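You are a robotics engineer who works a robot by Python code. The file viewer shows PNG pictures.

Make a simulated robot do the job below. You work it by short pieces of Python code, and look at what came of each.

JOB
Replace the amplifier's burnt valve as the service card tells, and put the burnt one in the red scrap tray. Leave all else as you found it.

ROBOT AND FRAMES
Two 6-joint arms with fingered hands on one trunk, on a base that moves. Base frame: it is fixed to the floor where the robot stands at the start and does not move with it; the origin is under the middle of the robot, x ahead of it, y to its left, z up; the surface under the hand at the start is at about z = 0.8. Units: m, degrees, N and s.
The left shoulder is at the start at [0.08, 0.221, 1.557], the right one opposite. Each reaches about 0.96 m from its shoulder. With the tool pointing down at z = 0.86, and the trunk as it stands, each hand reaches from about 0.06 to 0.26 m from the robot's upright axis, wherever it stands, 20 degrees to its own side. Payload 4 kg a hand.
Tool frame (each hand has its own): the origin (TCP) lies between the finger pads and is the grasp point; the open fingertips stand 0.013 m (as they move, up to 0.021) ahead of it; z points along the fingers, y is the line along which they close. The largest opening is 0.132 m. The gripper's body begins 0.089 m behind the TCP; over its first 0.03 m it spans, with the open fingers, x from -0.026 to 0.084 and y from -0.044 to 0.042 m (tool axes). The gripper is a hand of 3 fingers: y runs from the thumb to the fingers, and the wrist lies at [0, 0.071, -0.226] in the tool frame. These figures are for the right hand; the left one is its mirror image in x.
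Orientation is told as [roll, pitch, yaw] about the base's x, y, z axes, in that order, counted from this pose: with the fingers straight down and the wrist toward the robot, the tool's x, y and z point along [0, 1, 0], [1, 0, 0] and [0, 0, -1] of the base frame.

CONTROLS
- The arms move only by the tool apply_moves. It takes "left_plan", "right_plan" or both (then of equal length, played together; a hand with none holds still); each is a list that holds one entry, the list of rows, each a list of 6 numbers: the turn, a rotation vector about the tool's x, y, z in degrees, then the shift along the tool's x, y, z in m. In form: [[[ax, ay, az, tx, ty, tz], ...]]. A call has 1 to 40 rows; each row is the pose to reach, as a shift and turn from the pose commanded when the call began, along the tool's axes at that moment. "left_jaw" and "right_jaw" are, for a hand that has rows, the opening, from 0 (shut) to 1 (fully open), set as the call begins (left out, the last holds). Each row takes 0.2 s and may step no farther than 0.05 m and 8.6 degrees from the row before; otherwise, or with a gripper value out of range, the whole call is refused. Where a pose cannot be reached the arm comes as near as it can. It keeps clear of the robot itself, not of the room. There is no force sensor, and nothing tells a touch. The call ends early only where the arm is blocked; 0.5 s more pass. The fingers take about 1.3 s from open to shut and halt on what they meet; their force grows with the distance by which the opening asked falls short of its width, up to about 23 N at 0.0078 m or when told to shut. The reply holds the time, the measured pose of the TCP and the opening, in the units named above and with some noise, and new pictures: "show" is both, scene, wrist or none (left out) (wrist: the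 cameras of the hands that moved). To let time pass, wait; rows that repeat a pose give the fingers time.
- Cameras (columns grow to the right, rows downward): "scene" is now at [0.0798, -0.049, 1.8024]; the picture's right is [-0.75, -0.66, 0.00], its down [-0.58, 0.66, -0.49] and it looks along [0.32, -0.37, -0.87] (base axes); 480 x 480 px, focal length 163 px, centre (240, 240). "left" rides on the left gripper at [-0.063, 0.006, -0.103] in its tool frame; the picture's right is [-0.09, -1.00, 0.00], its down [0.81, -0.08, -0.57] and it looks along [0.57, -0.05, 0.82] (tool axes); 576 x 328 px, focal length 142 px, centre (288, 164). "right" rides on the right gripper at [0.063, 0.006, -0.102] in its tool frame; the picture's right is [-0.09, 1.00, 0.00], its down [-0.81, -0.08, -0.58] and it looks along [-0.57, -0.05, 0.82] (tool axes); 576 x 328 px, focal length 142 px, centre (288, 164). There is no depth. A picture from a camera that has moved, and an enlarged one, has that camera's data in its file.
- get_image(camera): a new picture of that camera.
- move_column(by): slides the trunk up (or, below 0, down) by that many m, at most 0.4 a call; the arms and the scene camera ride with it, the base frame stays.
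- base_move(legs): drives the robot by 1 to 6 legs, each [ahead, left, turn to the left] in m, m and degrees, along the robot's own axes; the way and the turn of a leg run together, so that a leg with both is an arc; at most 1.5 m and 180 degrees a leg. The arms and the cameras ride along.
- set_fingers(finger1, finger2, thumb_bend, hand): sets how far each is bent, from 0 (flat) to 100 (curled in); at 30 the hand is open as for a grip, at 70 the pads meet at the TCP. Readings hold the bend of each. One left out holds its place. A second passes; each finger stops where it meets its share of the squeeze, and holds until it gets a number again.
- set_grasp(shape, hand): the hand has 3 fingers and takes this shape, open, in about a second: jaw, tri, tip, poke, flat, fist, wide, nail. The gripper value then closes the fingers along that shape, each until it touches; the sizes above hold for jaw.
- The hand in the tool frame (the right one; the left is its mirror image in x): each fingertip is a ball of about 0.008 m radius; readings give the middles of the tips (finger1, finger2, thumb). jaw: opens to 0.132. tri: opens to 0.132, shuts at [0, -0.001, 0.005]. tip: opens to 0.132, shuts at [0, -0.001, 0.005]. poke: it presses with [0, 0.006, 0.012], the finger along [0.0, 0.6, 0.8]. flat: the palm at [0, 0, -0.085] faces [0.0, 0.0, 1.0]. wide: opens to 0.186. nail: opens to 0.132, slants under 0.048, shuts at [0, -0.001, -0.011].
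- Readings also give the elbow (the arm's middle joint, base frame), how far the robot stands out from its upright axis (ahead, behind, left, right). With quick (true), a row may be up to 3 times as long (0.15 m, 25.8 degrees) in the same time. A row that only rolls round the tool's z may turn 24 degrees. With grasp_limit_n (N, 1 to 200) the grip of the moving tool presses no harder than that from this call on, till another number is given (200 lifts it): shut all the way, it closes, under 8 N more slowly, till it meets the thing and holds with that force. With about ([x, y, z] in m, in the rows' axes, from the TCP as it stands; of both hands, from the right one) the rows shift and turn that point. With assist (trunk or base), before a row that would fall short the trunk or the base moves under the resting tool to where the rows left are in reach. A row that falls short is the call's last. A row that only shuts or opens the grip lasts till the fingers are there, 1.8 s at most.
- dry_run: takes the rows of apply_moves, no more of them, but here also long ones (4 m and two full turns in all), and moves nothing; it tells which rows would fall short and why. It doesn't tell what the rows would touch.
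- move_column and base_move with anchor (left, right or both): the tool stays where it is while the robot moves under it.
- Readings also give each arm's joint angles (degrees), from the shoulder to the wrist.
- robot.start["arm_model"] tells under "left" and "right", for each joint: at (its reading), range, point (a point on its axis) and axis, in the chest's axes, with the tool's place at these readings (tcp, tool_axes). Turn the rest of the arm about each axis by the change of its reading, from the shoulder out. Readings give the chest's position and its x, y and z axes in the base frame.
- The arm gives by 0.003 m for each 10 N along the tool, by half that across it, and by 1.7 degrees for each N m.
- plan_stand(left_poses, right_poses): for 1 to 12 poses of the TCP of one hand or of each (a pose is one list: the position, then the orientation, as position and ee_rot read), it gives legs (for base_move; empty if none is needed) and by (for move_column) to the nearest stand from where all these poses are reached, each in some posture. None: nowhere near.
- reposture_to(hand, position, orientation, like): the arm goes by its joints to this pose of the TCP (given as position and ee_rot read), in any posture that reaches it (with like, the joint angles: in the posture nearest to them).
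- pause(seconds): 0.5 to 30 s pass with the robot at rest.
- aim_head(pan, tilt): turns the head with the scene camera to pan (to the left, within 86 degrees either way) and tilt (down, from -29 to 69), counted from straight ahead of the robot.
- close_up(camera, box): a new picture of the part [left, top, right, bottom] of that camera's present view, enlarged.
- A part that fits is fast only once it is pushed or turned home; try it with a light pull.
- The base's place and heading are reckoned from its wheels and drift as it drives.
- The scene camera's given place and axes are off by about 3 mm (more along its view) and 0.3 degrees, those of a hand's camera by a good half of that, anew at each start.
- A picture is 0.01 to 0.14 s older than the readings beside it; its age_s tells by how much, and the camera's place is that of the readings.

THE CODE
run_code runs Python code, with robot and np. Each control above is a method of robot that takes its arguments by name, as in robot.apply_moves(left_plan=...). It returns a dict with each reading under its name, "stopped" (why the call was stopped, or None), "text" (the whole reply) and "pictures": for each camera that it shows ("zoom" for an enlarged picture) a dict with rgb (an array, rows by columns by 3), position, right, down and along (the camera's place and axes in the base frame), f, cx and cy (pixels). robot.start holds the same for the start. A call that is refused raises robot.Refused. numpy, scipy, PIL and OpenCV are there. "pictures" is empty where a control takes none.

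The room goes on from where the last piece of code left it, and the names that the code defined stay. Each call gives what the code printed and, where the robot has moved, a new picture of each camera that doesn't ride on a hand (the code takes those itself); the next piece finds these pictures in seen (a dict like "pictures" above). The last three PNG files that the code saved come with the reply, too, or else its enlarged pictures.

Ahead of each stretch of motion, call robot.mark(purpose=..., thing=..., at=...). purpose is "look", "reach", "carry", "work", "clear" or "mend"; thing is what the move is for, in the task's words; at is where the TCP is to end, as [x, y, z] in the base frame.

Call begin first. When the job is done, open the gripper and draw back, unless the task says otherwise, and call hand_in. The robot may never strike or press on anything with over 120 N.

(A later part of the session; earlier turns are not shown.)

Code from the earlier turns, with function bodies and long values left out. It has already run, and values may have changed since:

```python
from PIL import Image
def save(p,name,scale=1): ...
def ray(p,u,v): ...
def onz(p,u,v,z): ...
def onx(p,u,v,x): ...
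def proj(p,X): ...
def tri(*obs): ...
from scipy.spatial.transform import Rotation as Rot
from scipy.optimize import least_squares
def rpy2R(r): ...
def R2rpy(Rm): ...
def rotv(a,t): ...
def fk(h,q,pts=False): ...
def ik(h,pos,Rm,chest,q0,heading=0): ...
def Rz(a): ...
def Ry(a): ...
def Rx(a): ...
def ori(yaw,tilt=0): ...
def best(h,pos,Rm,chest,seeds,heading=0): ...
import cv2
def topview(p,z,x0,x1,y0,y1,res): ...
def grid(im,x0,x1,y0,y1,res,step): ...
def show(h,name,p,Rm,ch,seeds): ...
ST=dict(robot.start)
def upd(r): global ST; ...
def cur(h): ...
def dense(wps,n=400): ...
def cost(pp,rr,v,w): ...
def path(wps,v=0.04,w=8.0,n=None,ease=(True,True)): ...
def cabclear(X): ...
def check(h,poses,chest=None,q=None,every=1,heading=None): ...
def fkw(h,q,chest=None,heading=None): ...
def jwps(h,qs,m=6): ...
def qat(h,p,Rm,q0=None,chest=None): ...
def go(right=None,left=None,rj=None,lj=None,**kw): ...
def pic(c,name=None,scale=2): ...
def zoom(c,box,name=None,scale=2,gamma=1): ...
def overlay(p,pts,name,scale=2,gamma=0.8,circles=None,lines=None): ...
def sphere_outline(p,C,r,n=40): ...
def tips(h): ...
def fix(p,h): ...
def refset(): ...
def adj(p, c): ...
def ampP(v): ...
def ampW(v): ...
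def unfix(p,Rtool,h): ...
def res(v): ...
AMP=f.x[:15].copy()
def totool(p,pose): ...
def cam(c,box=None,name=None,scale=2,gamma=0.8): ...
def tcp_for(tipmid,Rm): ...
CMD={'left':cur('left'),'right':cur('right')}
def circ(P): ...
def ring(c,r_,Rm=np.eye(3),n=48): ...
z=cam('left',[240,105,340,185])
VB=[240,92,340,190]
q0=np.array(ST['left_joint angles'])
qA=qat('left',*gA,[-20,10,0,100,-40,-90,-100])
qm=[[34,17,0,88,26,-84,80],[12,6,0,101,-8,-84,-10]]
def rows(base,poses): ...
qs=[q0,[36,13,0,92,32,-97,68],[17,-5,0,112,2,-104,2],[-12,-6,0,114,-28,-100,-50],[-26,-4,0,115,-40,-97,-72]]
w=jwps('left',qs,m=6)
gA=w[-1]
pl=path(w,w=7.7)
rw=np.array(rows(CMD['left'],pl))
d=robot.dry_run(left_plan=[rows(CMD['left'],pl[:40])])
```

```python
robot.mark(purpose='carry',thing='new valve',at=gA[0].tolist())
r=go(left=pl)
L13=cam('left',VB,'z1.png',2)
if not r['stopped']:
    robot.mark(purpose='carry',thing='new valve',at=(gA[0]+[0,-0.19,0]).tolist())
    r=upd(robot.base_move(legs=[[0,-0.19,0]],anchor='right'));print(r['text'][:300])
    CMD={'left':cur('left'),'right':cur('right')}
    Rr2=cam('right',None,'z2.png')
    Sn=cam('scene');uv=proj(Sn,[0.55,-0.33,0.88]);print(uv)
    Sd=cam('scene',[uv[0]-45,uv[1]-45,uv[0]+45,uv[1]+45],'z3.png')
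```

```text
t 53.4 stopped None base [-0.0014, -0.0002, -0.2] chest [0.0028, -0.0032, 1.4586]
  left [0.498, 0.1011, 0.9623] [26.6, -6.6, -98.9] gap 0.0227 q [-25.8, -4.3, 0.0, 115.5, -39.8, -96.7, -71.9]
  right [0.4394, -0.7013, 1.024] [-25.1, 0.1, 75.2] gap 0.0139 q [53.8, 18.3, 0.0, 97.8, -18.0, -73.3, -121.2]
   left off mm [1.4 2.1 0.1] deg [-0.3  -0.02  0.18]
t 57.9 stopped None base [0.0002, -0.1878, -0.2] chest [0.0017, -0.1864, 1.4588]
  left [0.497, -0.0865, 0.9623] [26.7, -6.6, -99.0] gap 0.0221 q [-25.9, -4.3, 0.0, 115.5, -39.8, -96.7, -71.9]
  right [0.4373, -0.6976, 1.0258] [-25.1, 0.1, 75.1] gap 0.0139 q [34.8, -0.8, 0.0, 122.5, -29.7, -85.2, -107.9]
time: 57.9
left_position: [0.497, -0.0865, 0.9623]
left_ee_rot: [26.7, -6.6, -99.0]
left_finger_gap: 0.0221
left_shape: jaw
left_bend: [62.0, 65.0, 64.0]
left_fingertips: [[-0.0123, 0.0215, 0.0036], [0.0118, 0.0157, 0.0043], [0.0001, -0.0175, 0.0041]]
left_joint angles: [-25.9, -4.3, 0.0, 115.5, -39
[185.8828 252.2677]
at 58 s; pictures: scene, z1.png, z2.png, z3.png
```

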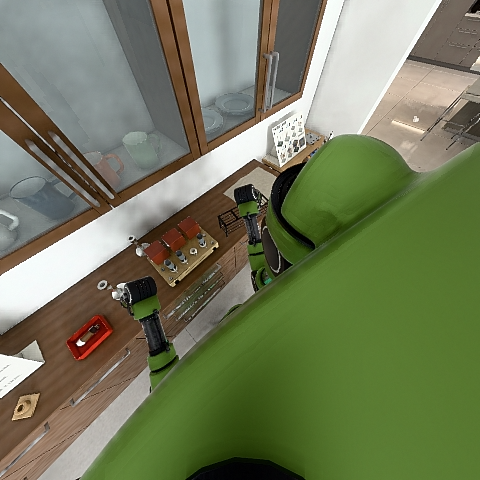

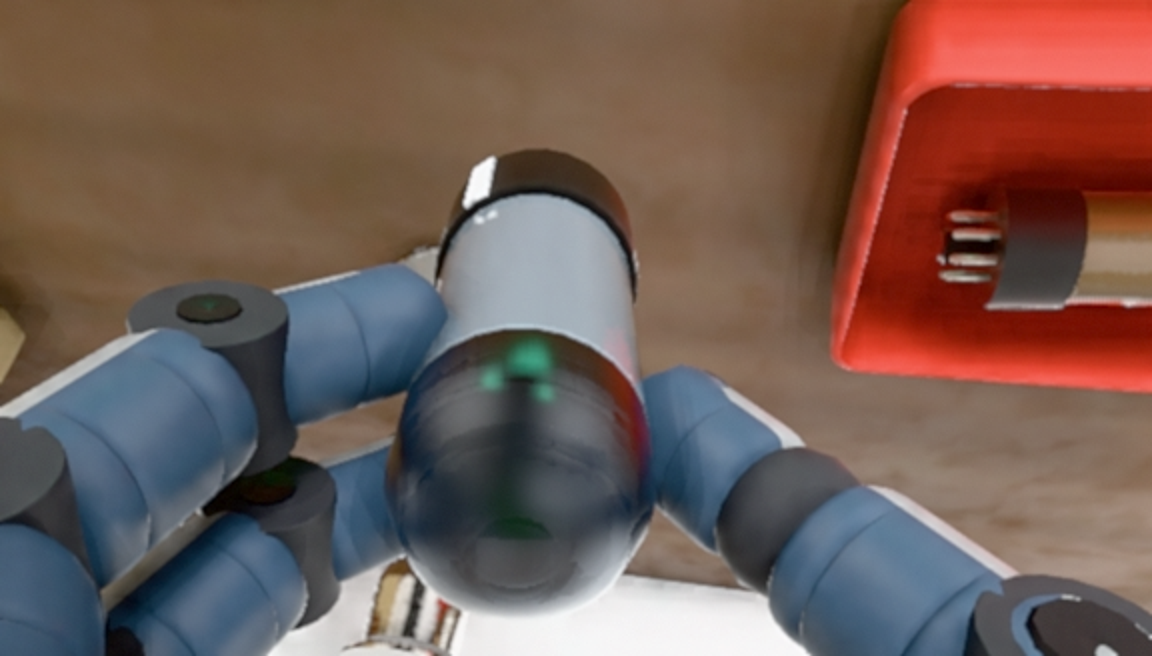

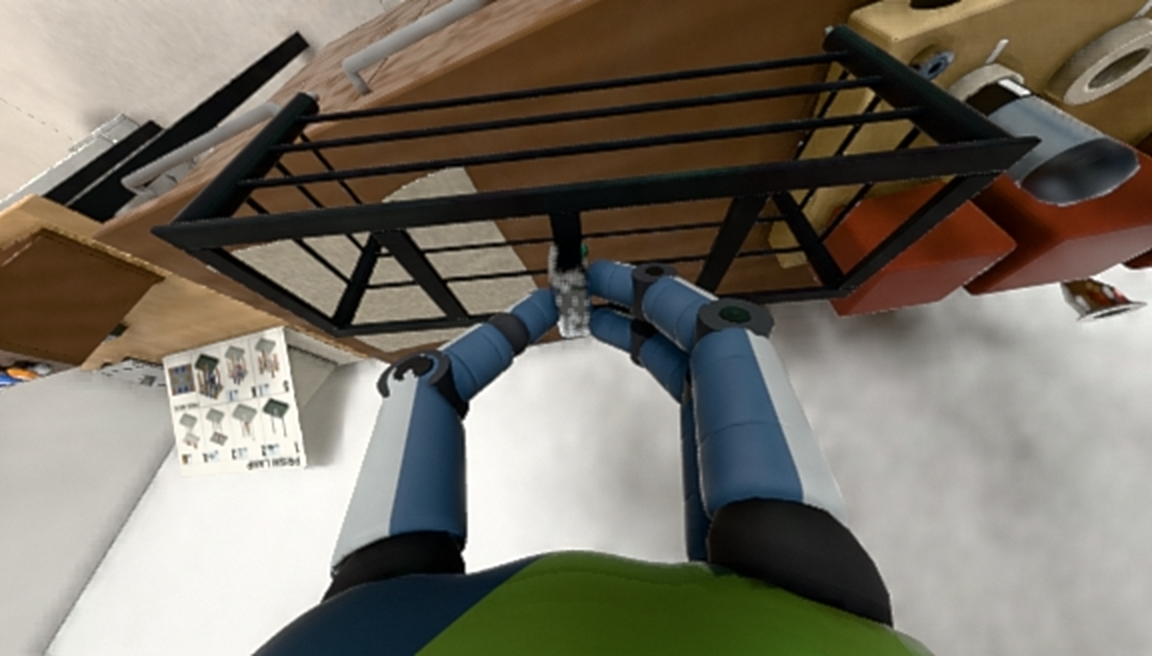

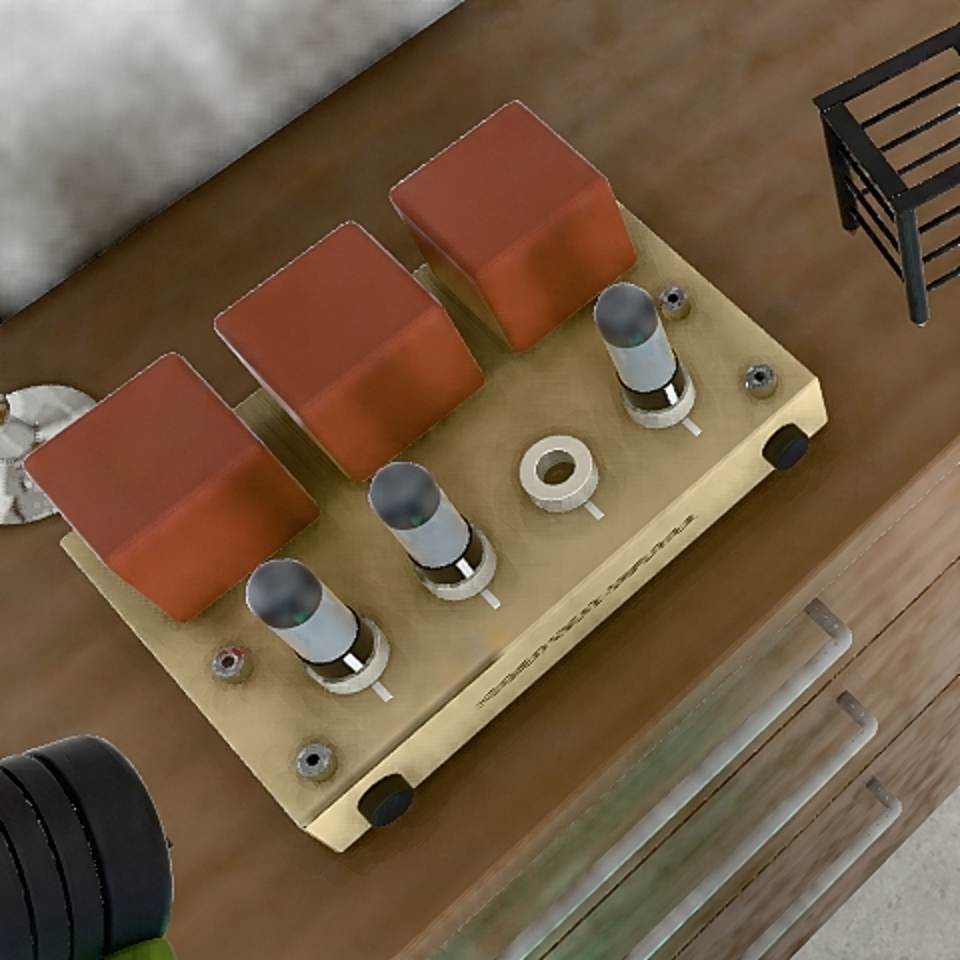

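```python
def fitamp(obs,x0=None,free=(0,1,3)):
    v0=np.array(AMP if x0 is None else x0)
    def rs(d):
        v=v0.copy();v[list(free)]+=d;W=ampW(v);W['s3']=np.array(v[:3])+Rz(v[3])@[0,-0.5*v[8],0.0127]
        return np.concatenate([(proj(p,W[k_])-np.array(uv)/s)/p['f']*((W[k_]-p['position'])@p['along'])*1000 for p,s,o in obs for k_,uv in o.items()])
    f=least_squares(rs,np.zeros(len(free)),x_scale=0.001);v=v0.copy();v[list(free)]+=f.x;print('amp',v[:4],'res mm',np.abs(f.fun).max().round(2),np.sqrt(np.mean(f.fun**2)).round(2));return v
AMP2=fitamp([(Sd,2,{'hFL':(312,759),'hRL':(228,660),'hFR':(759,376),'hRR':(673,298),'m1':(389,700),'m2':(496,607),'m3':(600,518),'m4':(698,434),'tFR':(819,378),'tFL':(302,826),'s3':(556,466)})])
def sock(v): return np.array(v[:3])+Rz(v[3])@[0,-0.5*v[8],0.0127]
print(sock(AMP2))
Vref=z
L14=cam('left',[240,105,340,185],'z1.png',3)
Image.fromarray(cv2.resize((255*(np.asarray(Vref['rgb'])/255.)**0.8).astype(np.uint8),None,fx=3,fy=3,interpolation=cv2.INTER_CUBIC)).save('z2.png')
```

```text
amp [ 0.531  -0.3288  0.8608 -2.4783] res mm 1.3 0.54
[ 0.5296 -0.3627  0.8735]
at 58 s; pictures: z1.png, z2.png
```

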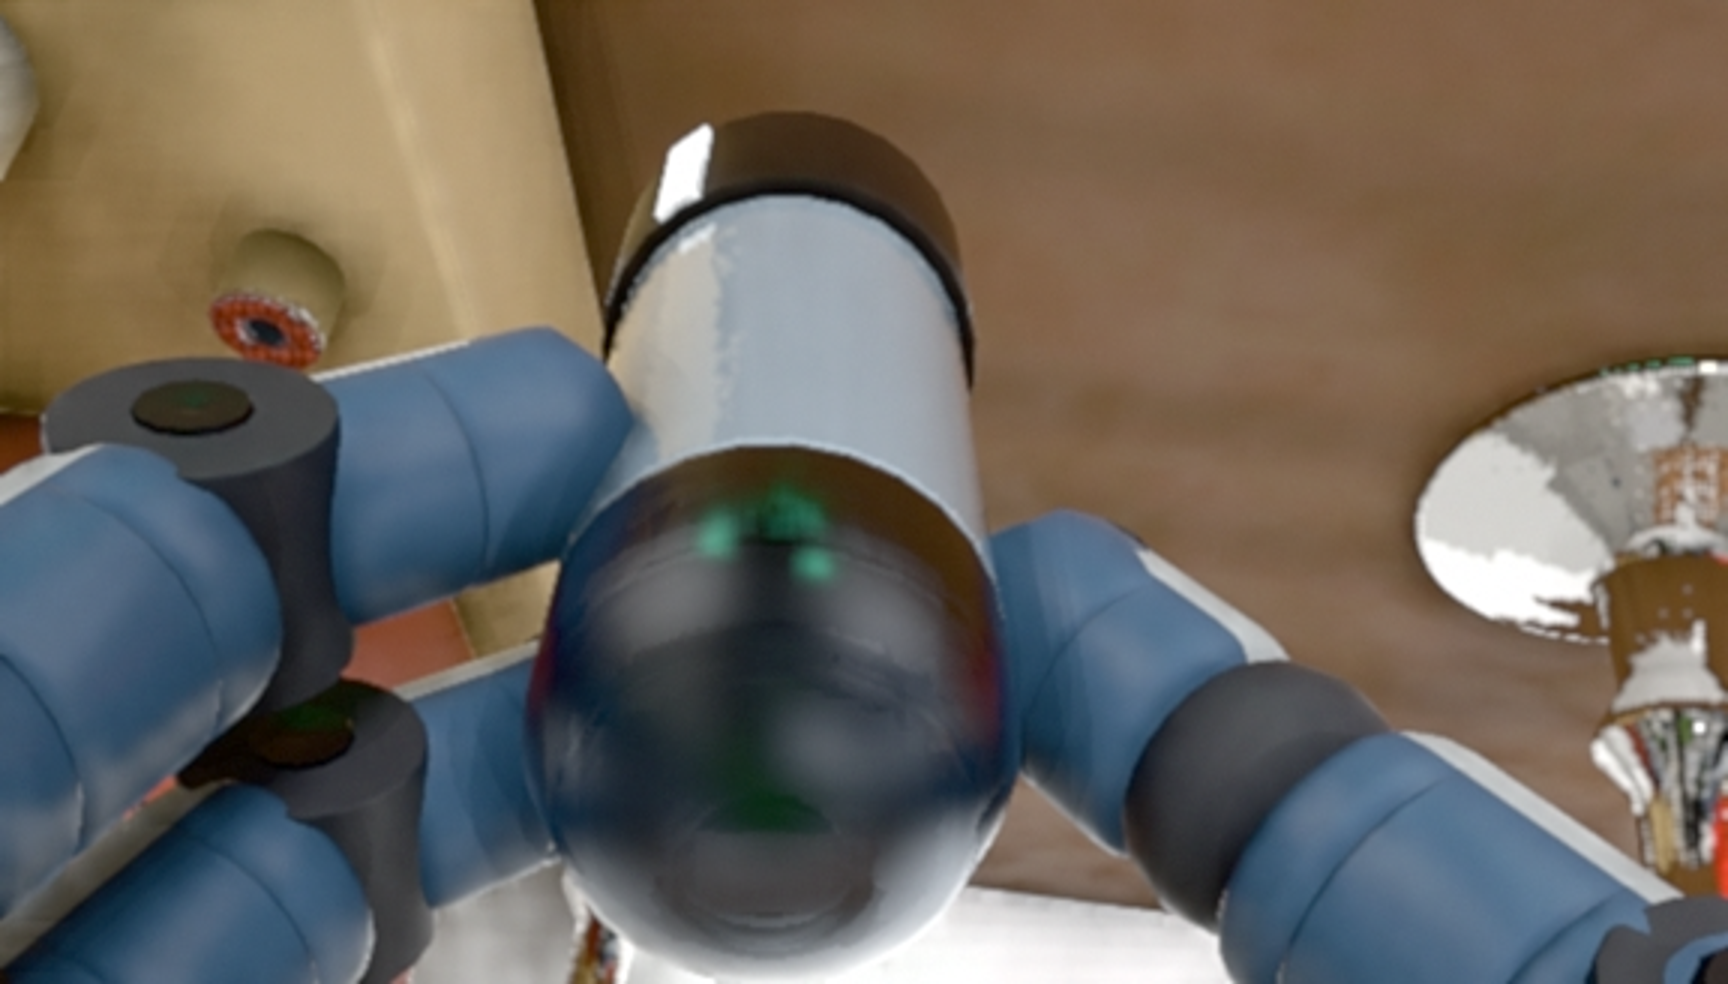

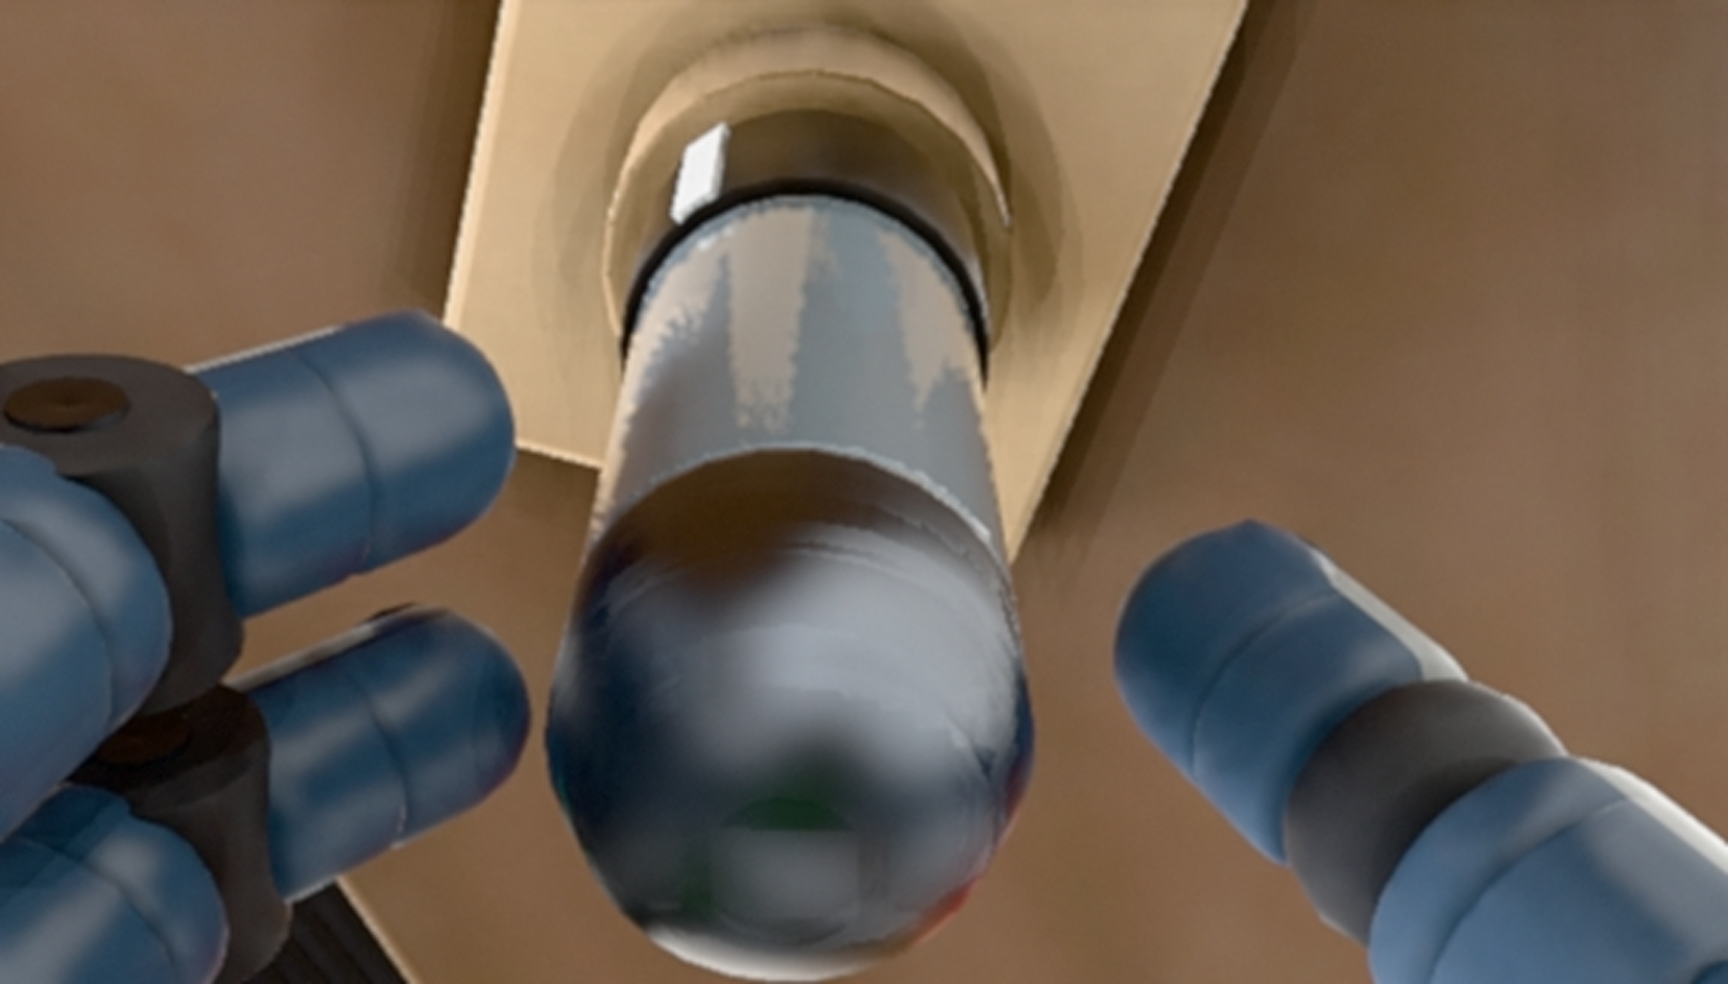

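```python
Ri=ori(-132.3);s3=sock(AMP2)
hov=np.r_[s3[:2],0.962]-Ri@[-0.002,0.001,0]-[0.0007,0.001,0]
w=[CMD['left'],([0.465,-0.17,0.985],ori(-112,16)),([0.465,-0.31,0.985],ori(-128,4)),(np.r_[hov[0]-0.02,hov[1]+0.002,0.975],Ri),(hov,Ri)]
pl=path(w,v=0.032)
check('left',pl,every=3)
print('pins',[np.round(p+Rm@[0,0,0.076],3) for p,Rm in pl[::2]])
d=robot.dry_run(left_plan=[rows(CMD['left'],pl+[(hov-[0,0,0.035],Ri)])]);print(d['text'].split('\n')[0])
if 'every row' in d['text']:
    robot.mark(purpose='carry',thing='new valve',at=hov.tolist())
    r=go(left=pl)
    L15=cam('left',[240,75,340,135],'z1.png',3);L15w=cam('left',[150,20,450,200],'z2.png',2.5)
    R15=cam('right',[480,0,576,70],'z3.png',2)
```

```text
0 [ 0.49  -0.097  0.967] [-28.  -3.   0. 115. -41. -99. -74.] err 0.000 marg 16 wrist [ 0.3862 -0.1327  1.1762] cab 0.174
3 [ 0.465 -0.175  0.985] [ -42.    6.    0.  108.  -51. -110.  -85.] err 0.000 marg 5 wrist [ 0.3783 -0.2399  1.1951] cab 0.162
6 [ 0.465 -0.265  0.985] [ -48.   17.    0.   95.  -48. -111.  -90.] err 0.000 marg 4 wrist [ 0.3956 -0.3227  1.2034] cab 0.149
9 [ 0.486 -0.347  0.981] [ -50.   30.    0.   74.  -43. -107.  -91.] err 0.000 marg 8 wrist [ 0.4339 -0.4011  1.2054] cab 0.125
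12 [ 0.531 -0.364  0.962] [-48.  38.   0.  58. -40. -98. -90.] err 0.000 marg 17 wrist [ 0.4834 -0.4167  1.1876] cab 0.091
pins [array([ 0.521, -0.109,  0.898]), array([ 0.492, -0.149,  0.911]), array([ 0.482, -0.205,  0.911]), array([ 0.476, -0.265,  0.91 ]), array([ 0.473, -0.324,  0.909]), array([ 0.509, -0.362,  0.9  ]), array([ 0.531, -0.364,  0.886])]
every row is in reach
t 61.7 stopped None base [0.0002, -0.1877, -0.2] chest [0.0025, -0.1887, 1.461]
  left [0.5295, -0.3635, 0.962] [-0.2, -0.1, -132.4] gap 0.0216 q [-48.1, 37.4, 0.0, 59.8, -40.2, -99.3, -90.0]
  right [0.4375, -0.6981, 1.0256] [-25.1, 0.1, 75.1] gap 0.0139 q [34.7, -0.9, 0.0, 122.7, -29.8, -85.3, -107.9]
   left off mm [-1.5  0.8  0. ] deg [ 0.06  0.22 -0.1 ]
at 62 s; pictures: scene, z1.png, z2.png, z3.png
```

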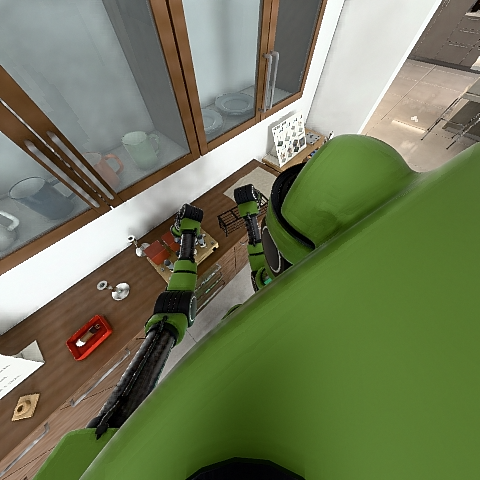

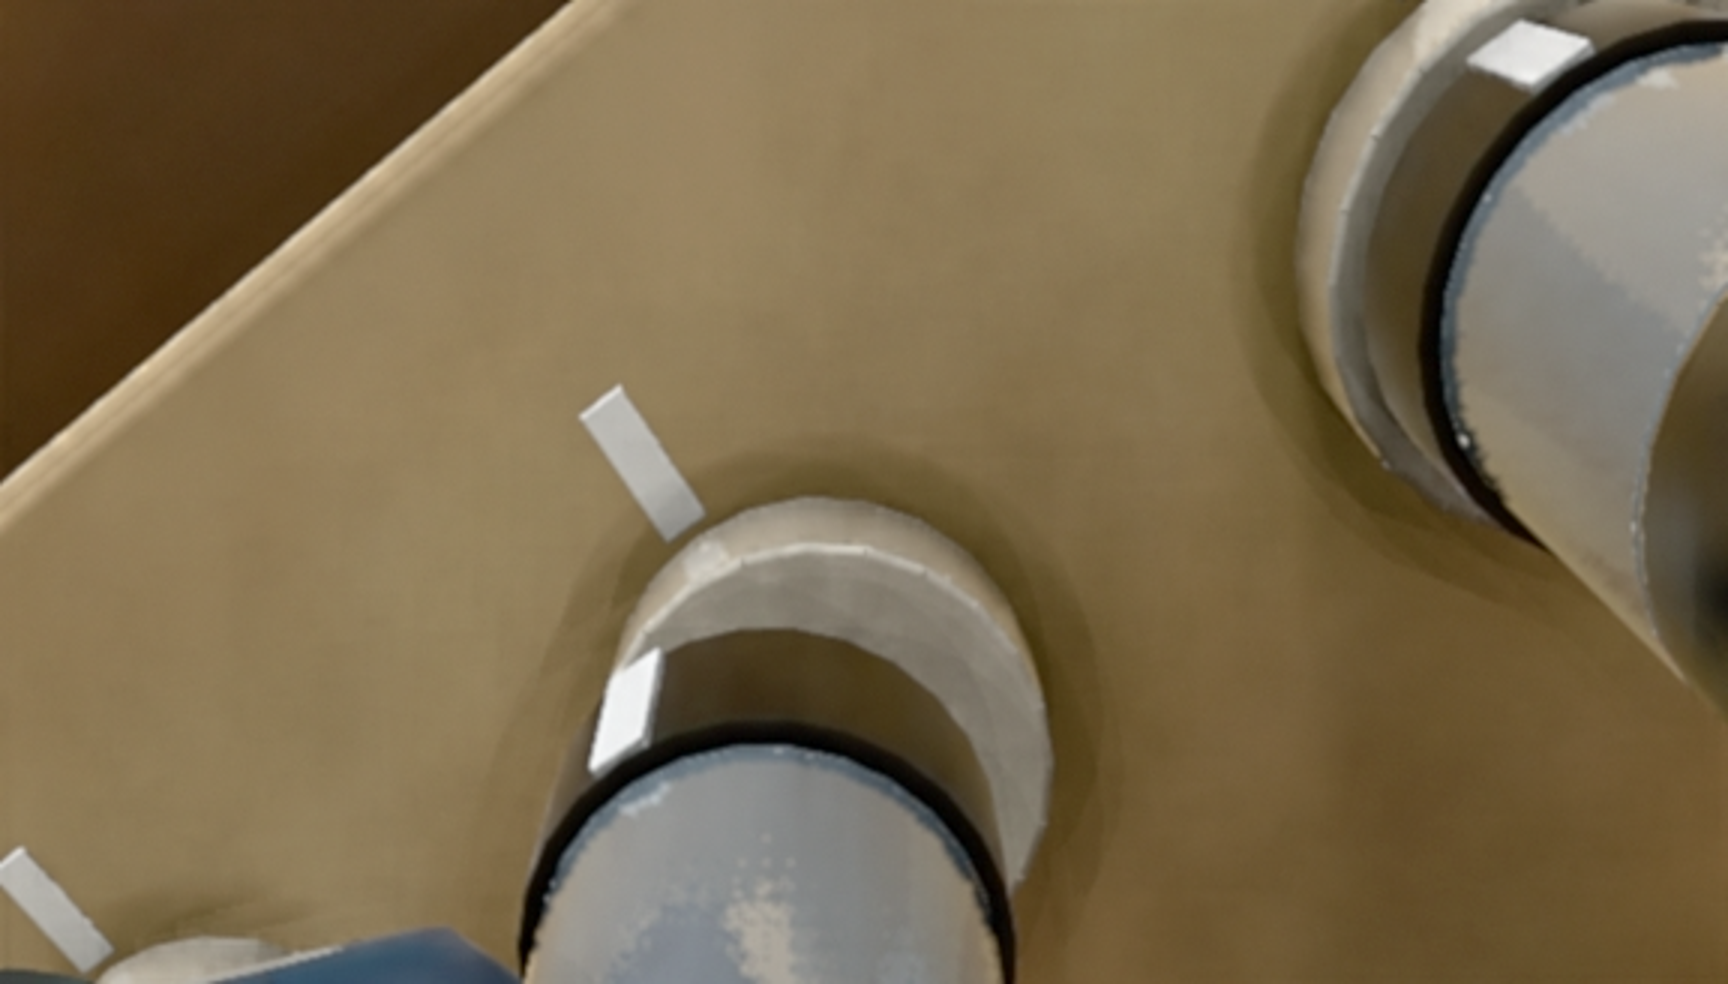

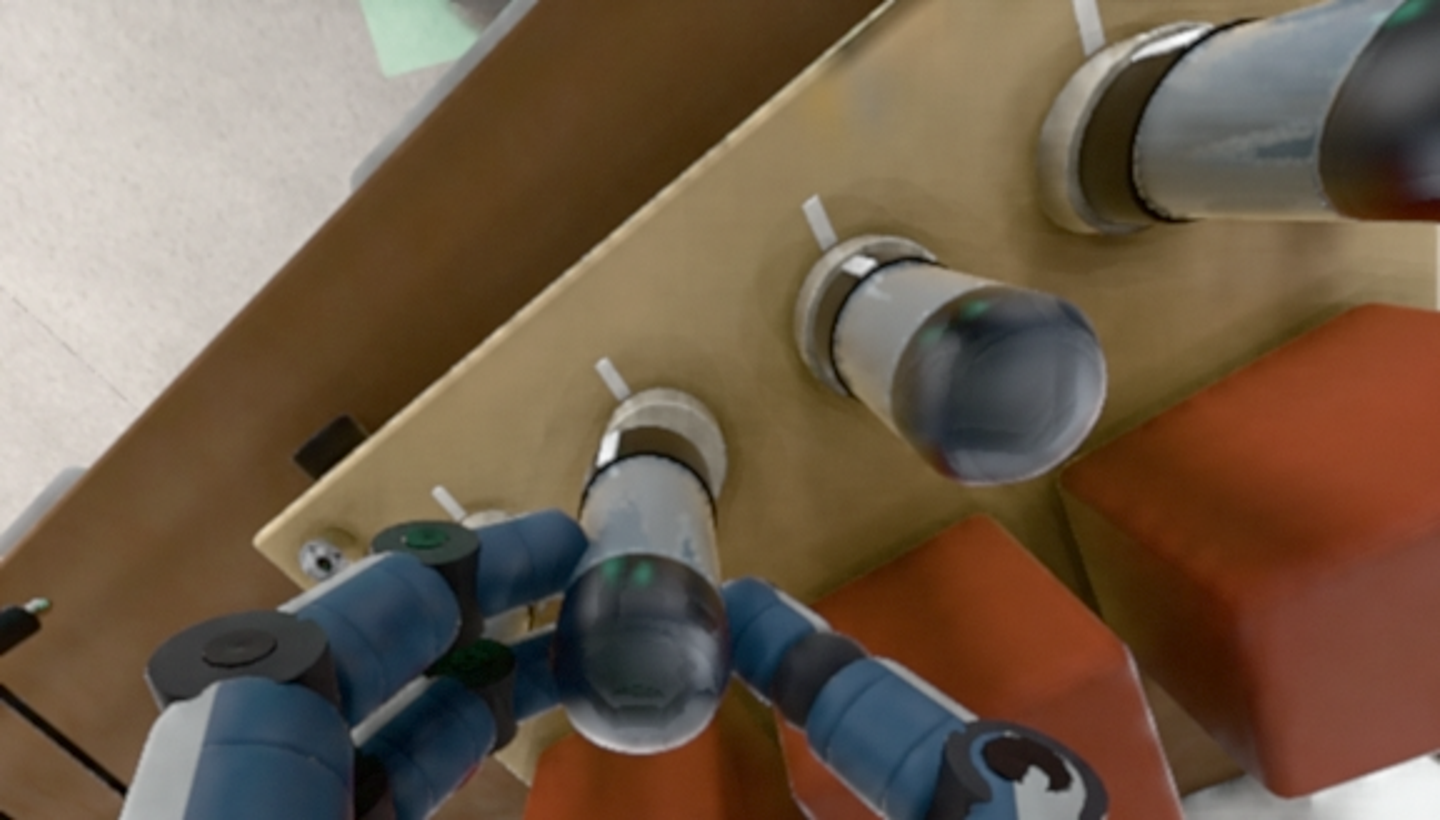

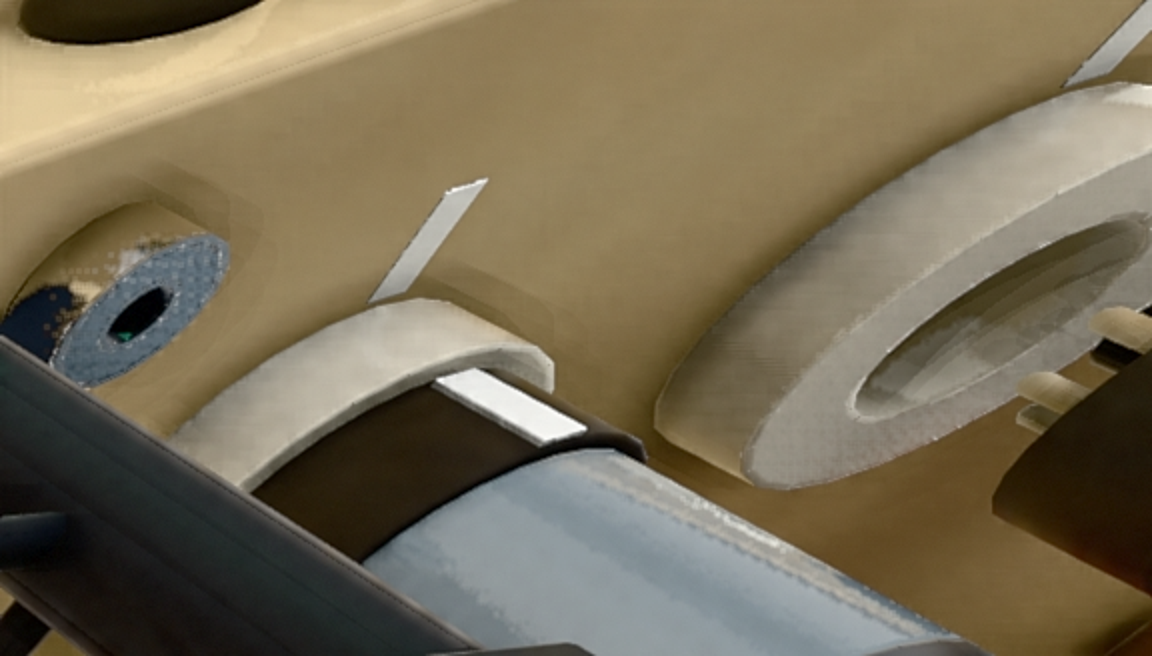

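```python
def cfit(p,s,pts,z): 
    c,r_,e=circ([onz(p,u/s,v/s,z) for u,v in pts]);return c,round(r_,5),round(e,5)
def cfitr(p,s,pts,z,r_):
    P=np.array([onz(p,u/s,v/s,z) for u,v in pts])[:,:2]
    f=least_squares(lambda c:np.linalg.norm(P-c,axis=1)-r_,circ(P)[0],x_scale=0.001);return f.x,np.abs(f.fun).max().round(5)
sb=[(820,497),(740,513),(900,515),(970,558),(665,568),(630,630),(1015,630)]
stp=[(830,546),(740,562),(920,569),(980,608),(1047,720),(1052,790),(1030,865),(660,613)]
print('sock bottom',cfit(L15,3,sb,0.8608),cfitr(L15,3,sb,0.8608,0.019));print('sock top',cfit(L15,3,stp,0.8735),cfitr(L15,3,stp,0.8735,0.019))
m=[onz(L15,u/3,v/3,0.8608) for u,v in [(600,400),(688,529),(10,860),(100,962)]];print(m,'pitch',np.linalg.norm(m[0]-m[2]),'dir',np.degrees(np.arctan2(*(m[0]-m[2])[1::-1]))-90,'via mark',m[0]+Rz(-2.4)@[0.0322,0,0])
vb=[(780,629),(700,637),(860,642),(925,690),(975,750)]
vtp=[(775,718),(660,742),(880,745),(960,812),(1005,900),(1017,950),(518,950),(530,880),(570,812)]
for z_ in [0.914,0.917,0.92]:
    c=cfit(L15,3,vtp,z_);s=onz(L15,619/3,760/3,z_-0.001)
    print(z_,'base top',c,'stripe',np.degrees(np.arctan2(*(s[:2]-c[0])[::-1])),'bottom',cfitr(L15,3,vb,z_-0.019,c[1]))
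v2=[(1421,350),(1430,275),(1470,180),(1540,100),(1640,35),(1720,18),(1440,450),(1490,510),(1540,548)]
for z_ in [0.89,0.8925,0.895]:print('valve2',z_,cfit(L15,3,v2,z_))
print('side view: hole',onz(R15,1003/2,317/2,0.8735))
```

```text
sock bottom (array([ 0.5315, -0.3617]), np.float64(0.01799), np.float64(0.00018)) (array([ 0.5325, -0.3624]), np.float64(0.00052))
sock top (array([ 0.533 , -0.3626]), np.float64(0.01893), np.float64(0.00012)) (array([ 0.5331, -0.3627]), np.float64(0.00016))
[array([ 0.5004, -0.3608,  0.8608]), array([ 0.5124, -0.3613,  0.8608]), array([ 0.4979, -0.4282,  0.8608]), array([ 0.5096, -0.429 ,  0.8608])] pitch 0.06751929349207894 dir -2.11208764985183 via mark [ 0.5326 -0.3621  0.8608]
0.914 base top (array([ 0.53 , -0.365]), np.float64(0.01698), np.float64(0.00017)) stripe 177.29322737678766 bottom (array([ 0.5295, -0.3647]), np.float64(0.00022))
0.917 base top (array([ 0.5291, -0.3642]), np.float64(0.01664), np.float64(0.00016)) stripe 177.31117752355323 bottom (array([ 0.5286, -0.3639]), np.float64(0.00021))
0.92 base top (array([ 0.5281, -0.3634]), np.float64(0.0163), np.float64(0.00016)) stripe 177.32988421632376 bottom (array([ 0.5277, -0.3631]), np.float64(0.0002))
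valve2 0.89 (array([ 0.5369, -0.2936]), np.float64(0.01669), np.float64(0.00023))
valve2 0.8925 (array([ 0.5361, -0.294 ]), np.float64(0.01645), np.float64(0.00022))
valve2 0.895 (array([ 0.5353, -0.2944]), np.float64(0.01621), np.float64(0.00022))
side view: hole [ 0.5316 -0.3555  0.8735]
at 62 s; pictures: none, as the robot has not moved
```

```python
Ri=ori(-132.0);h2=hov+[0.0046,0.001,-0.009]
robot.mark(purpose='carry',thing='new valve',at=h2.tolist())
r=go(left=[(hov+[0.003,0.0007,-0.004],Ri),(h2,Ri)])
L16=cam('left',[240,85,340,145],'z1.png',3)
R16=cam('right',[520,10,576,62],'z3.png',2.5)
```

```text
t 62.6 stopped None base [0.0002, -0.1877, -0.2] chest [0.0027, -0.1887, 1.461]
  left [0.5352, -0.3628, 0.9524] [-0.2, -0.2, -132.4] gap 0.0216 q [-47.7, 37.9, 0.0, 57.4, -40.1, -97.6, -89.2]
  right [0.4376, -0.6981, 1.0256] [-25.1, 0.1, 75.1] gap 0.0139 q [34.7, -0.9, 0.0, 122.7, -29.8, -85.3, -107.9]
   left off mm [-0.4  0.5 -0.6] deg [-0.01  0.28 -0.4 ]
at 63 s; pictures: scene, z1.png, z3.png
```

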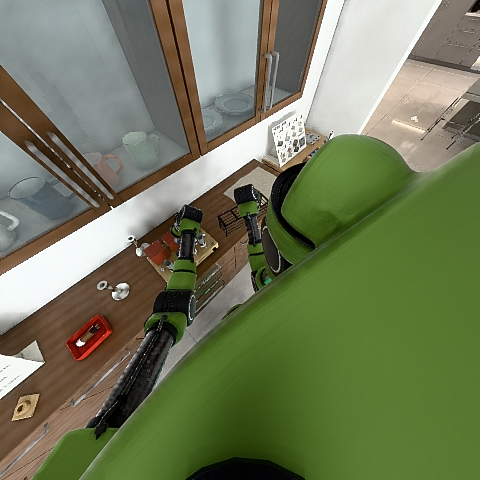

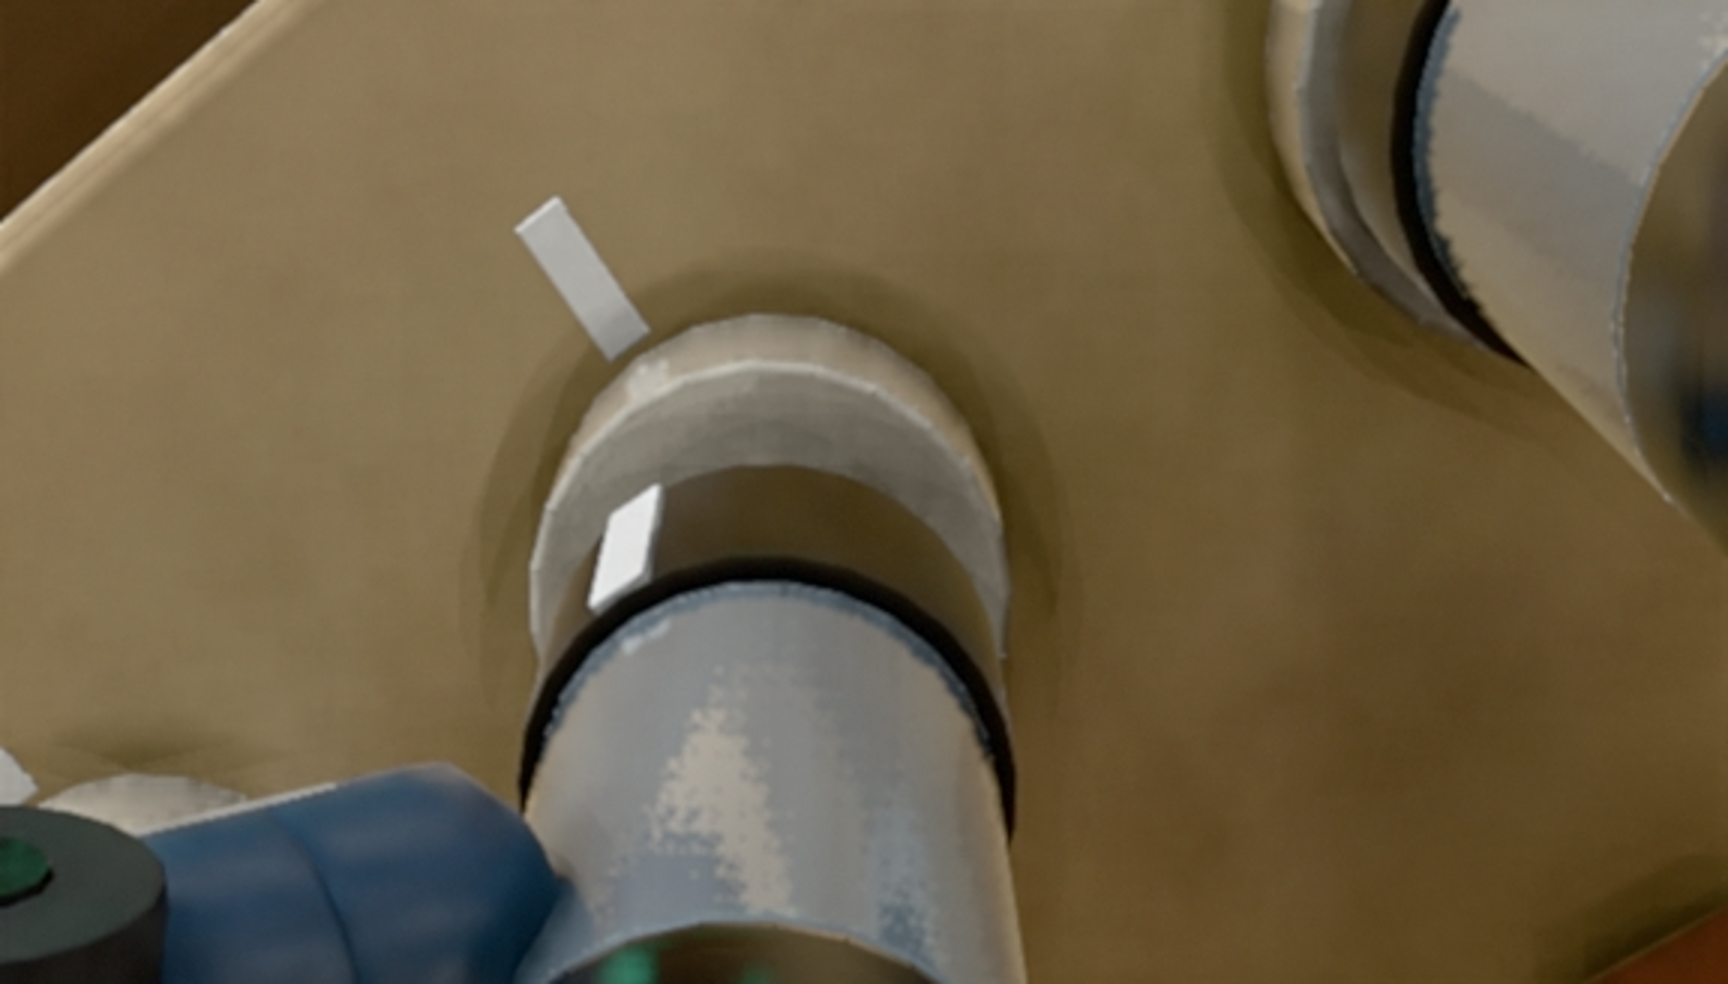

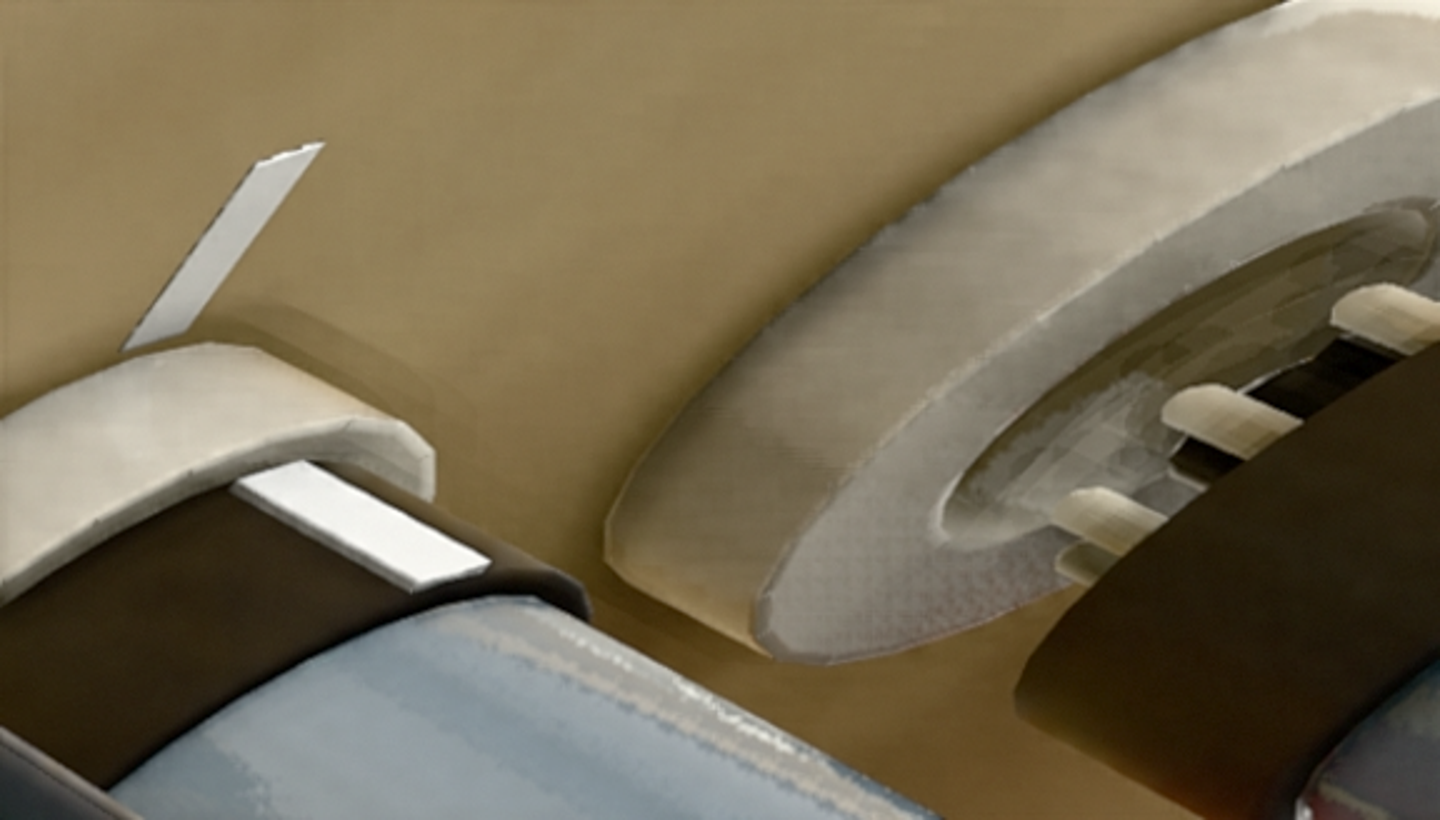

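```python
stp=[(770,363),(690,375),(870,388),(925,425),(990,520),(1008,600),(530,570),(545,510),(600,430),(535,640)]
cs=cfit(L16,3,stp,0.8735);print('sock',cs,'via mark',onz(L16,536/3,213/3,0.8608)+Rz(-2.4)@[0.0322,0,0])
vtp=[(775,555),(660,579),(880,582),(960,649),(1005,737),(1017,790),(518,790),(530,717),(570,649)]
vb=[(780,465),(700,473),(860,478),(925,526),(975,586)]
for z_ in [0.909,0.911,0.913]:
    c=cfit(L16,3,vtp,z_);print(z_,c,cfitr(L16,3,vb,z_-0.0205,c[1]),'need',cs[0]-c[0])
def azm(p,s,u,v):
    o,d=ray(p,u/s,v/s);return np.arctan2(d[1],d[0])
o=R16['position'];D=np.linalg.norm(sock(AMP2)[:2]-o[:2]);print(o,D)
hc=cfit(R16,2.5,[(935,520),(965,548),(1030,535),(1000,430),(1130,325),(1280,240),(1400,198),(1437,235)],0.8735);print('hole',hc)
print('outer',cfit(R16,2.5,[(757,620),(830,664),(950,640),(830,500),(950,385),(1100,275),(1280,170),(1430,95)],0.8735))
a0=np.arctan2(*(hc[0]-o[:2])[::-1]);D=np.linalg.norm(hc[0]-o[:2])
for n_,uv in [('sock sil',(690,615)),('base sil',(1020,715)),('base sil2',(1200,818)),('pin far',(1075,582)),('pin2',(1090,545)),('pin3',(1200,440)),('pin4',(1400,285))]:
    print(n_,round((azm(R16,2.5,*uv)-a0)*D*1000,2))
print('lateral dir',np.array([-np.sin(a0),np.cos(a0)]))
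```

```text
sock (array([ 0.5334, -0.3628]), np.float64(0.01891), np.float64(0.00011)) via mark [ 0.5332 -0.3622  0.8608]
0.909 (array([ 0.5347, -0.3629]), np.float64(0.01663), np.float64(0.00016)) (array([ 0.5345, -0.3627]), np.float64(0.00019)) need [-0.0013  0.0001]
0.911 (array([ 0.5341, -0.3623]), np.float64(0.01641), np.float64(0.00016)) (array([ 0.534 , -0.3622]), np.float64(0.00019)) need [-0.0007 -0.0005]
0.913 (array([ 0.5334, -0.3617]), np.float64(0.01618), np.float64(0.00016)) (array([ 0.5334, -0.3617]), np.float64(0.00018)) need [-0.0001 -0.001 ]
[ 0.3412 -0.6668  1.0932] 0.35765463877801085
hole (array([ 0.532 , -0.3559]), np.float64(0.01087), np.float64(0.00032))
outer (array([ 0.5322, -0.3555]), np.float64(0.01956), np.float64(0.00032))
sock sil -19.45
base sil -16.44
base sil2 -16.89
pin far -9.91
pin2 -8.12
pin3 -1.92
pin4 7.28
lateral dir [-0.8523  0.523 ]
at 63 s; pictures: none, as the robot has not moved
```

```python
h3=h2+[-0.0004,-0.0006,0]
robot.mark(purpose='work',thing='new valve',at=(h3-[0,0,0.021]).tolist())
r=go(left=[(h3-[0,0,h],Ri) for h in [0.002,0.0045,0.007,0.0095,0.012]])
L17=cam('left',[240,85,340,185],'z1.png',2.5)
R17=cam('right',[500,0,576,70],'z3.png',2.5)
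```

```text
t 64.1 stopped None base [0.0002, -0.1877, -0.2] chest [0.0025, -0.1886, 1.461]
  left [0.5355, -0.3626, 0.9407] [-0.2, -0.1, -132.4] gap 0.0216 q [-47.7, 38.0, 0.0, 55.3, -39.9, -96.0, -87.8]
  right [0.4375, -0.6981, 1.0257] [-25.1, 0.1, 75.1] gap 0.0139 q [34.7, -0.9, 0.0, 122.7, -29.8, -85.3, -107.9]
   left off mm [ 0.3  1.3 -0.3] deg [ 0.06  0.22 -0.4 ]
at 64 s; pictures: scene, z1.png, z3.png
```

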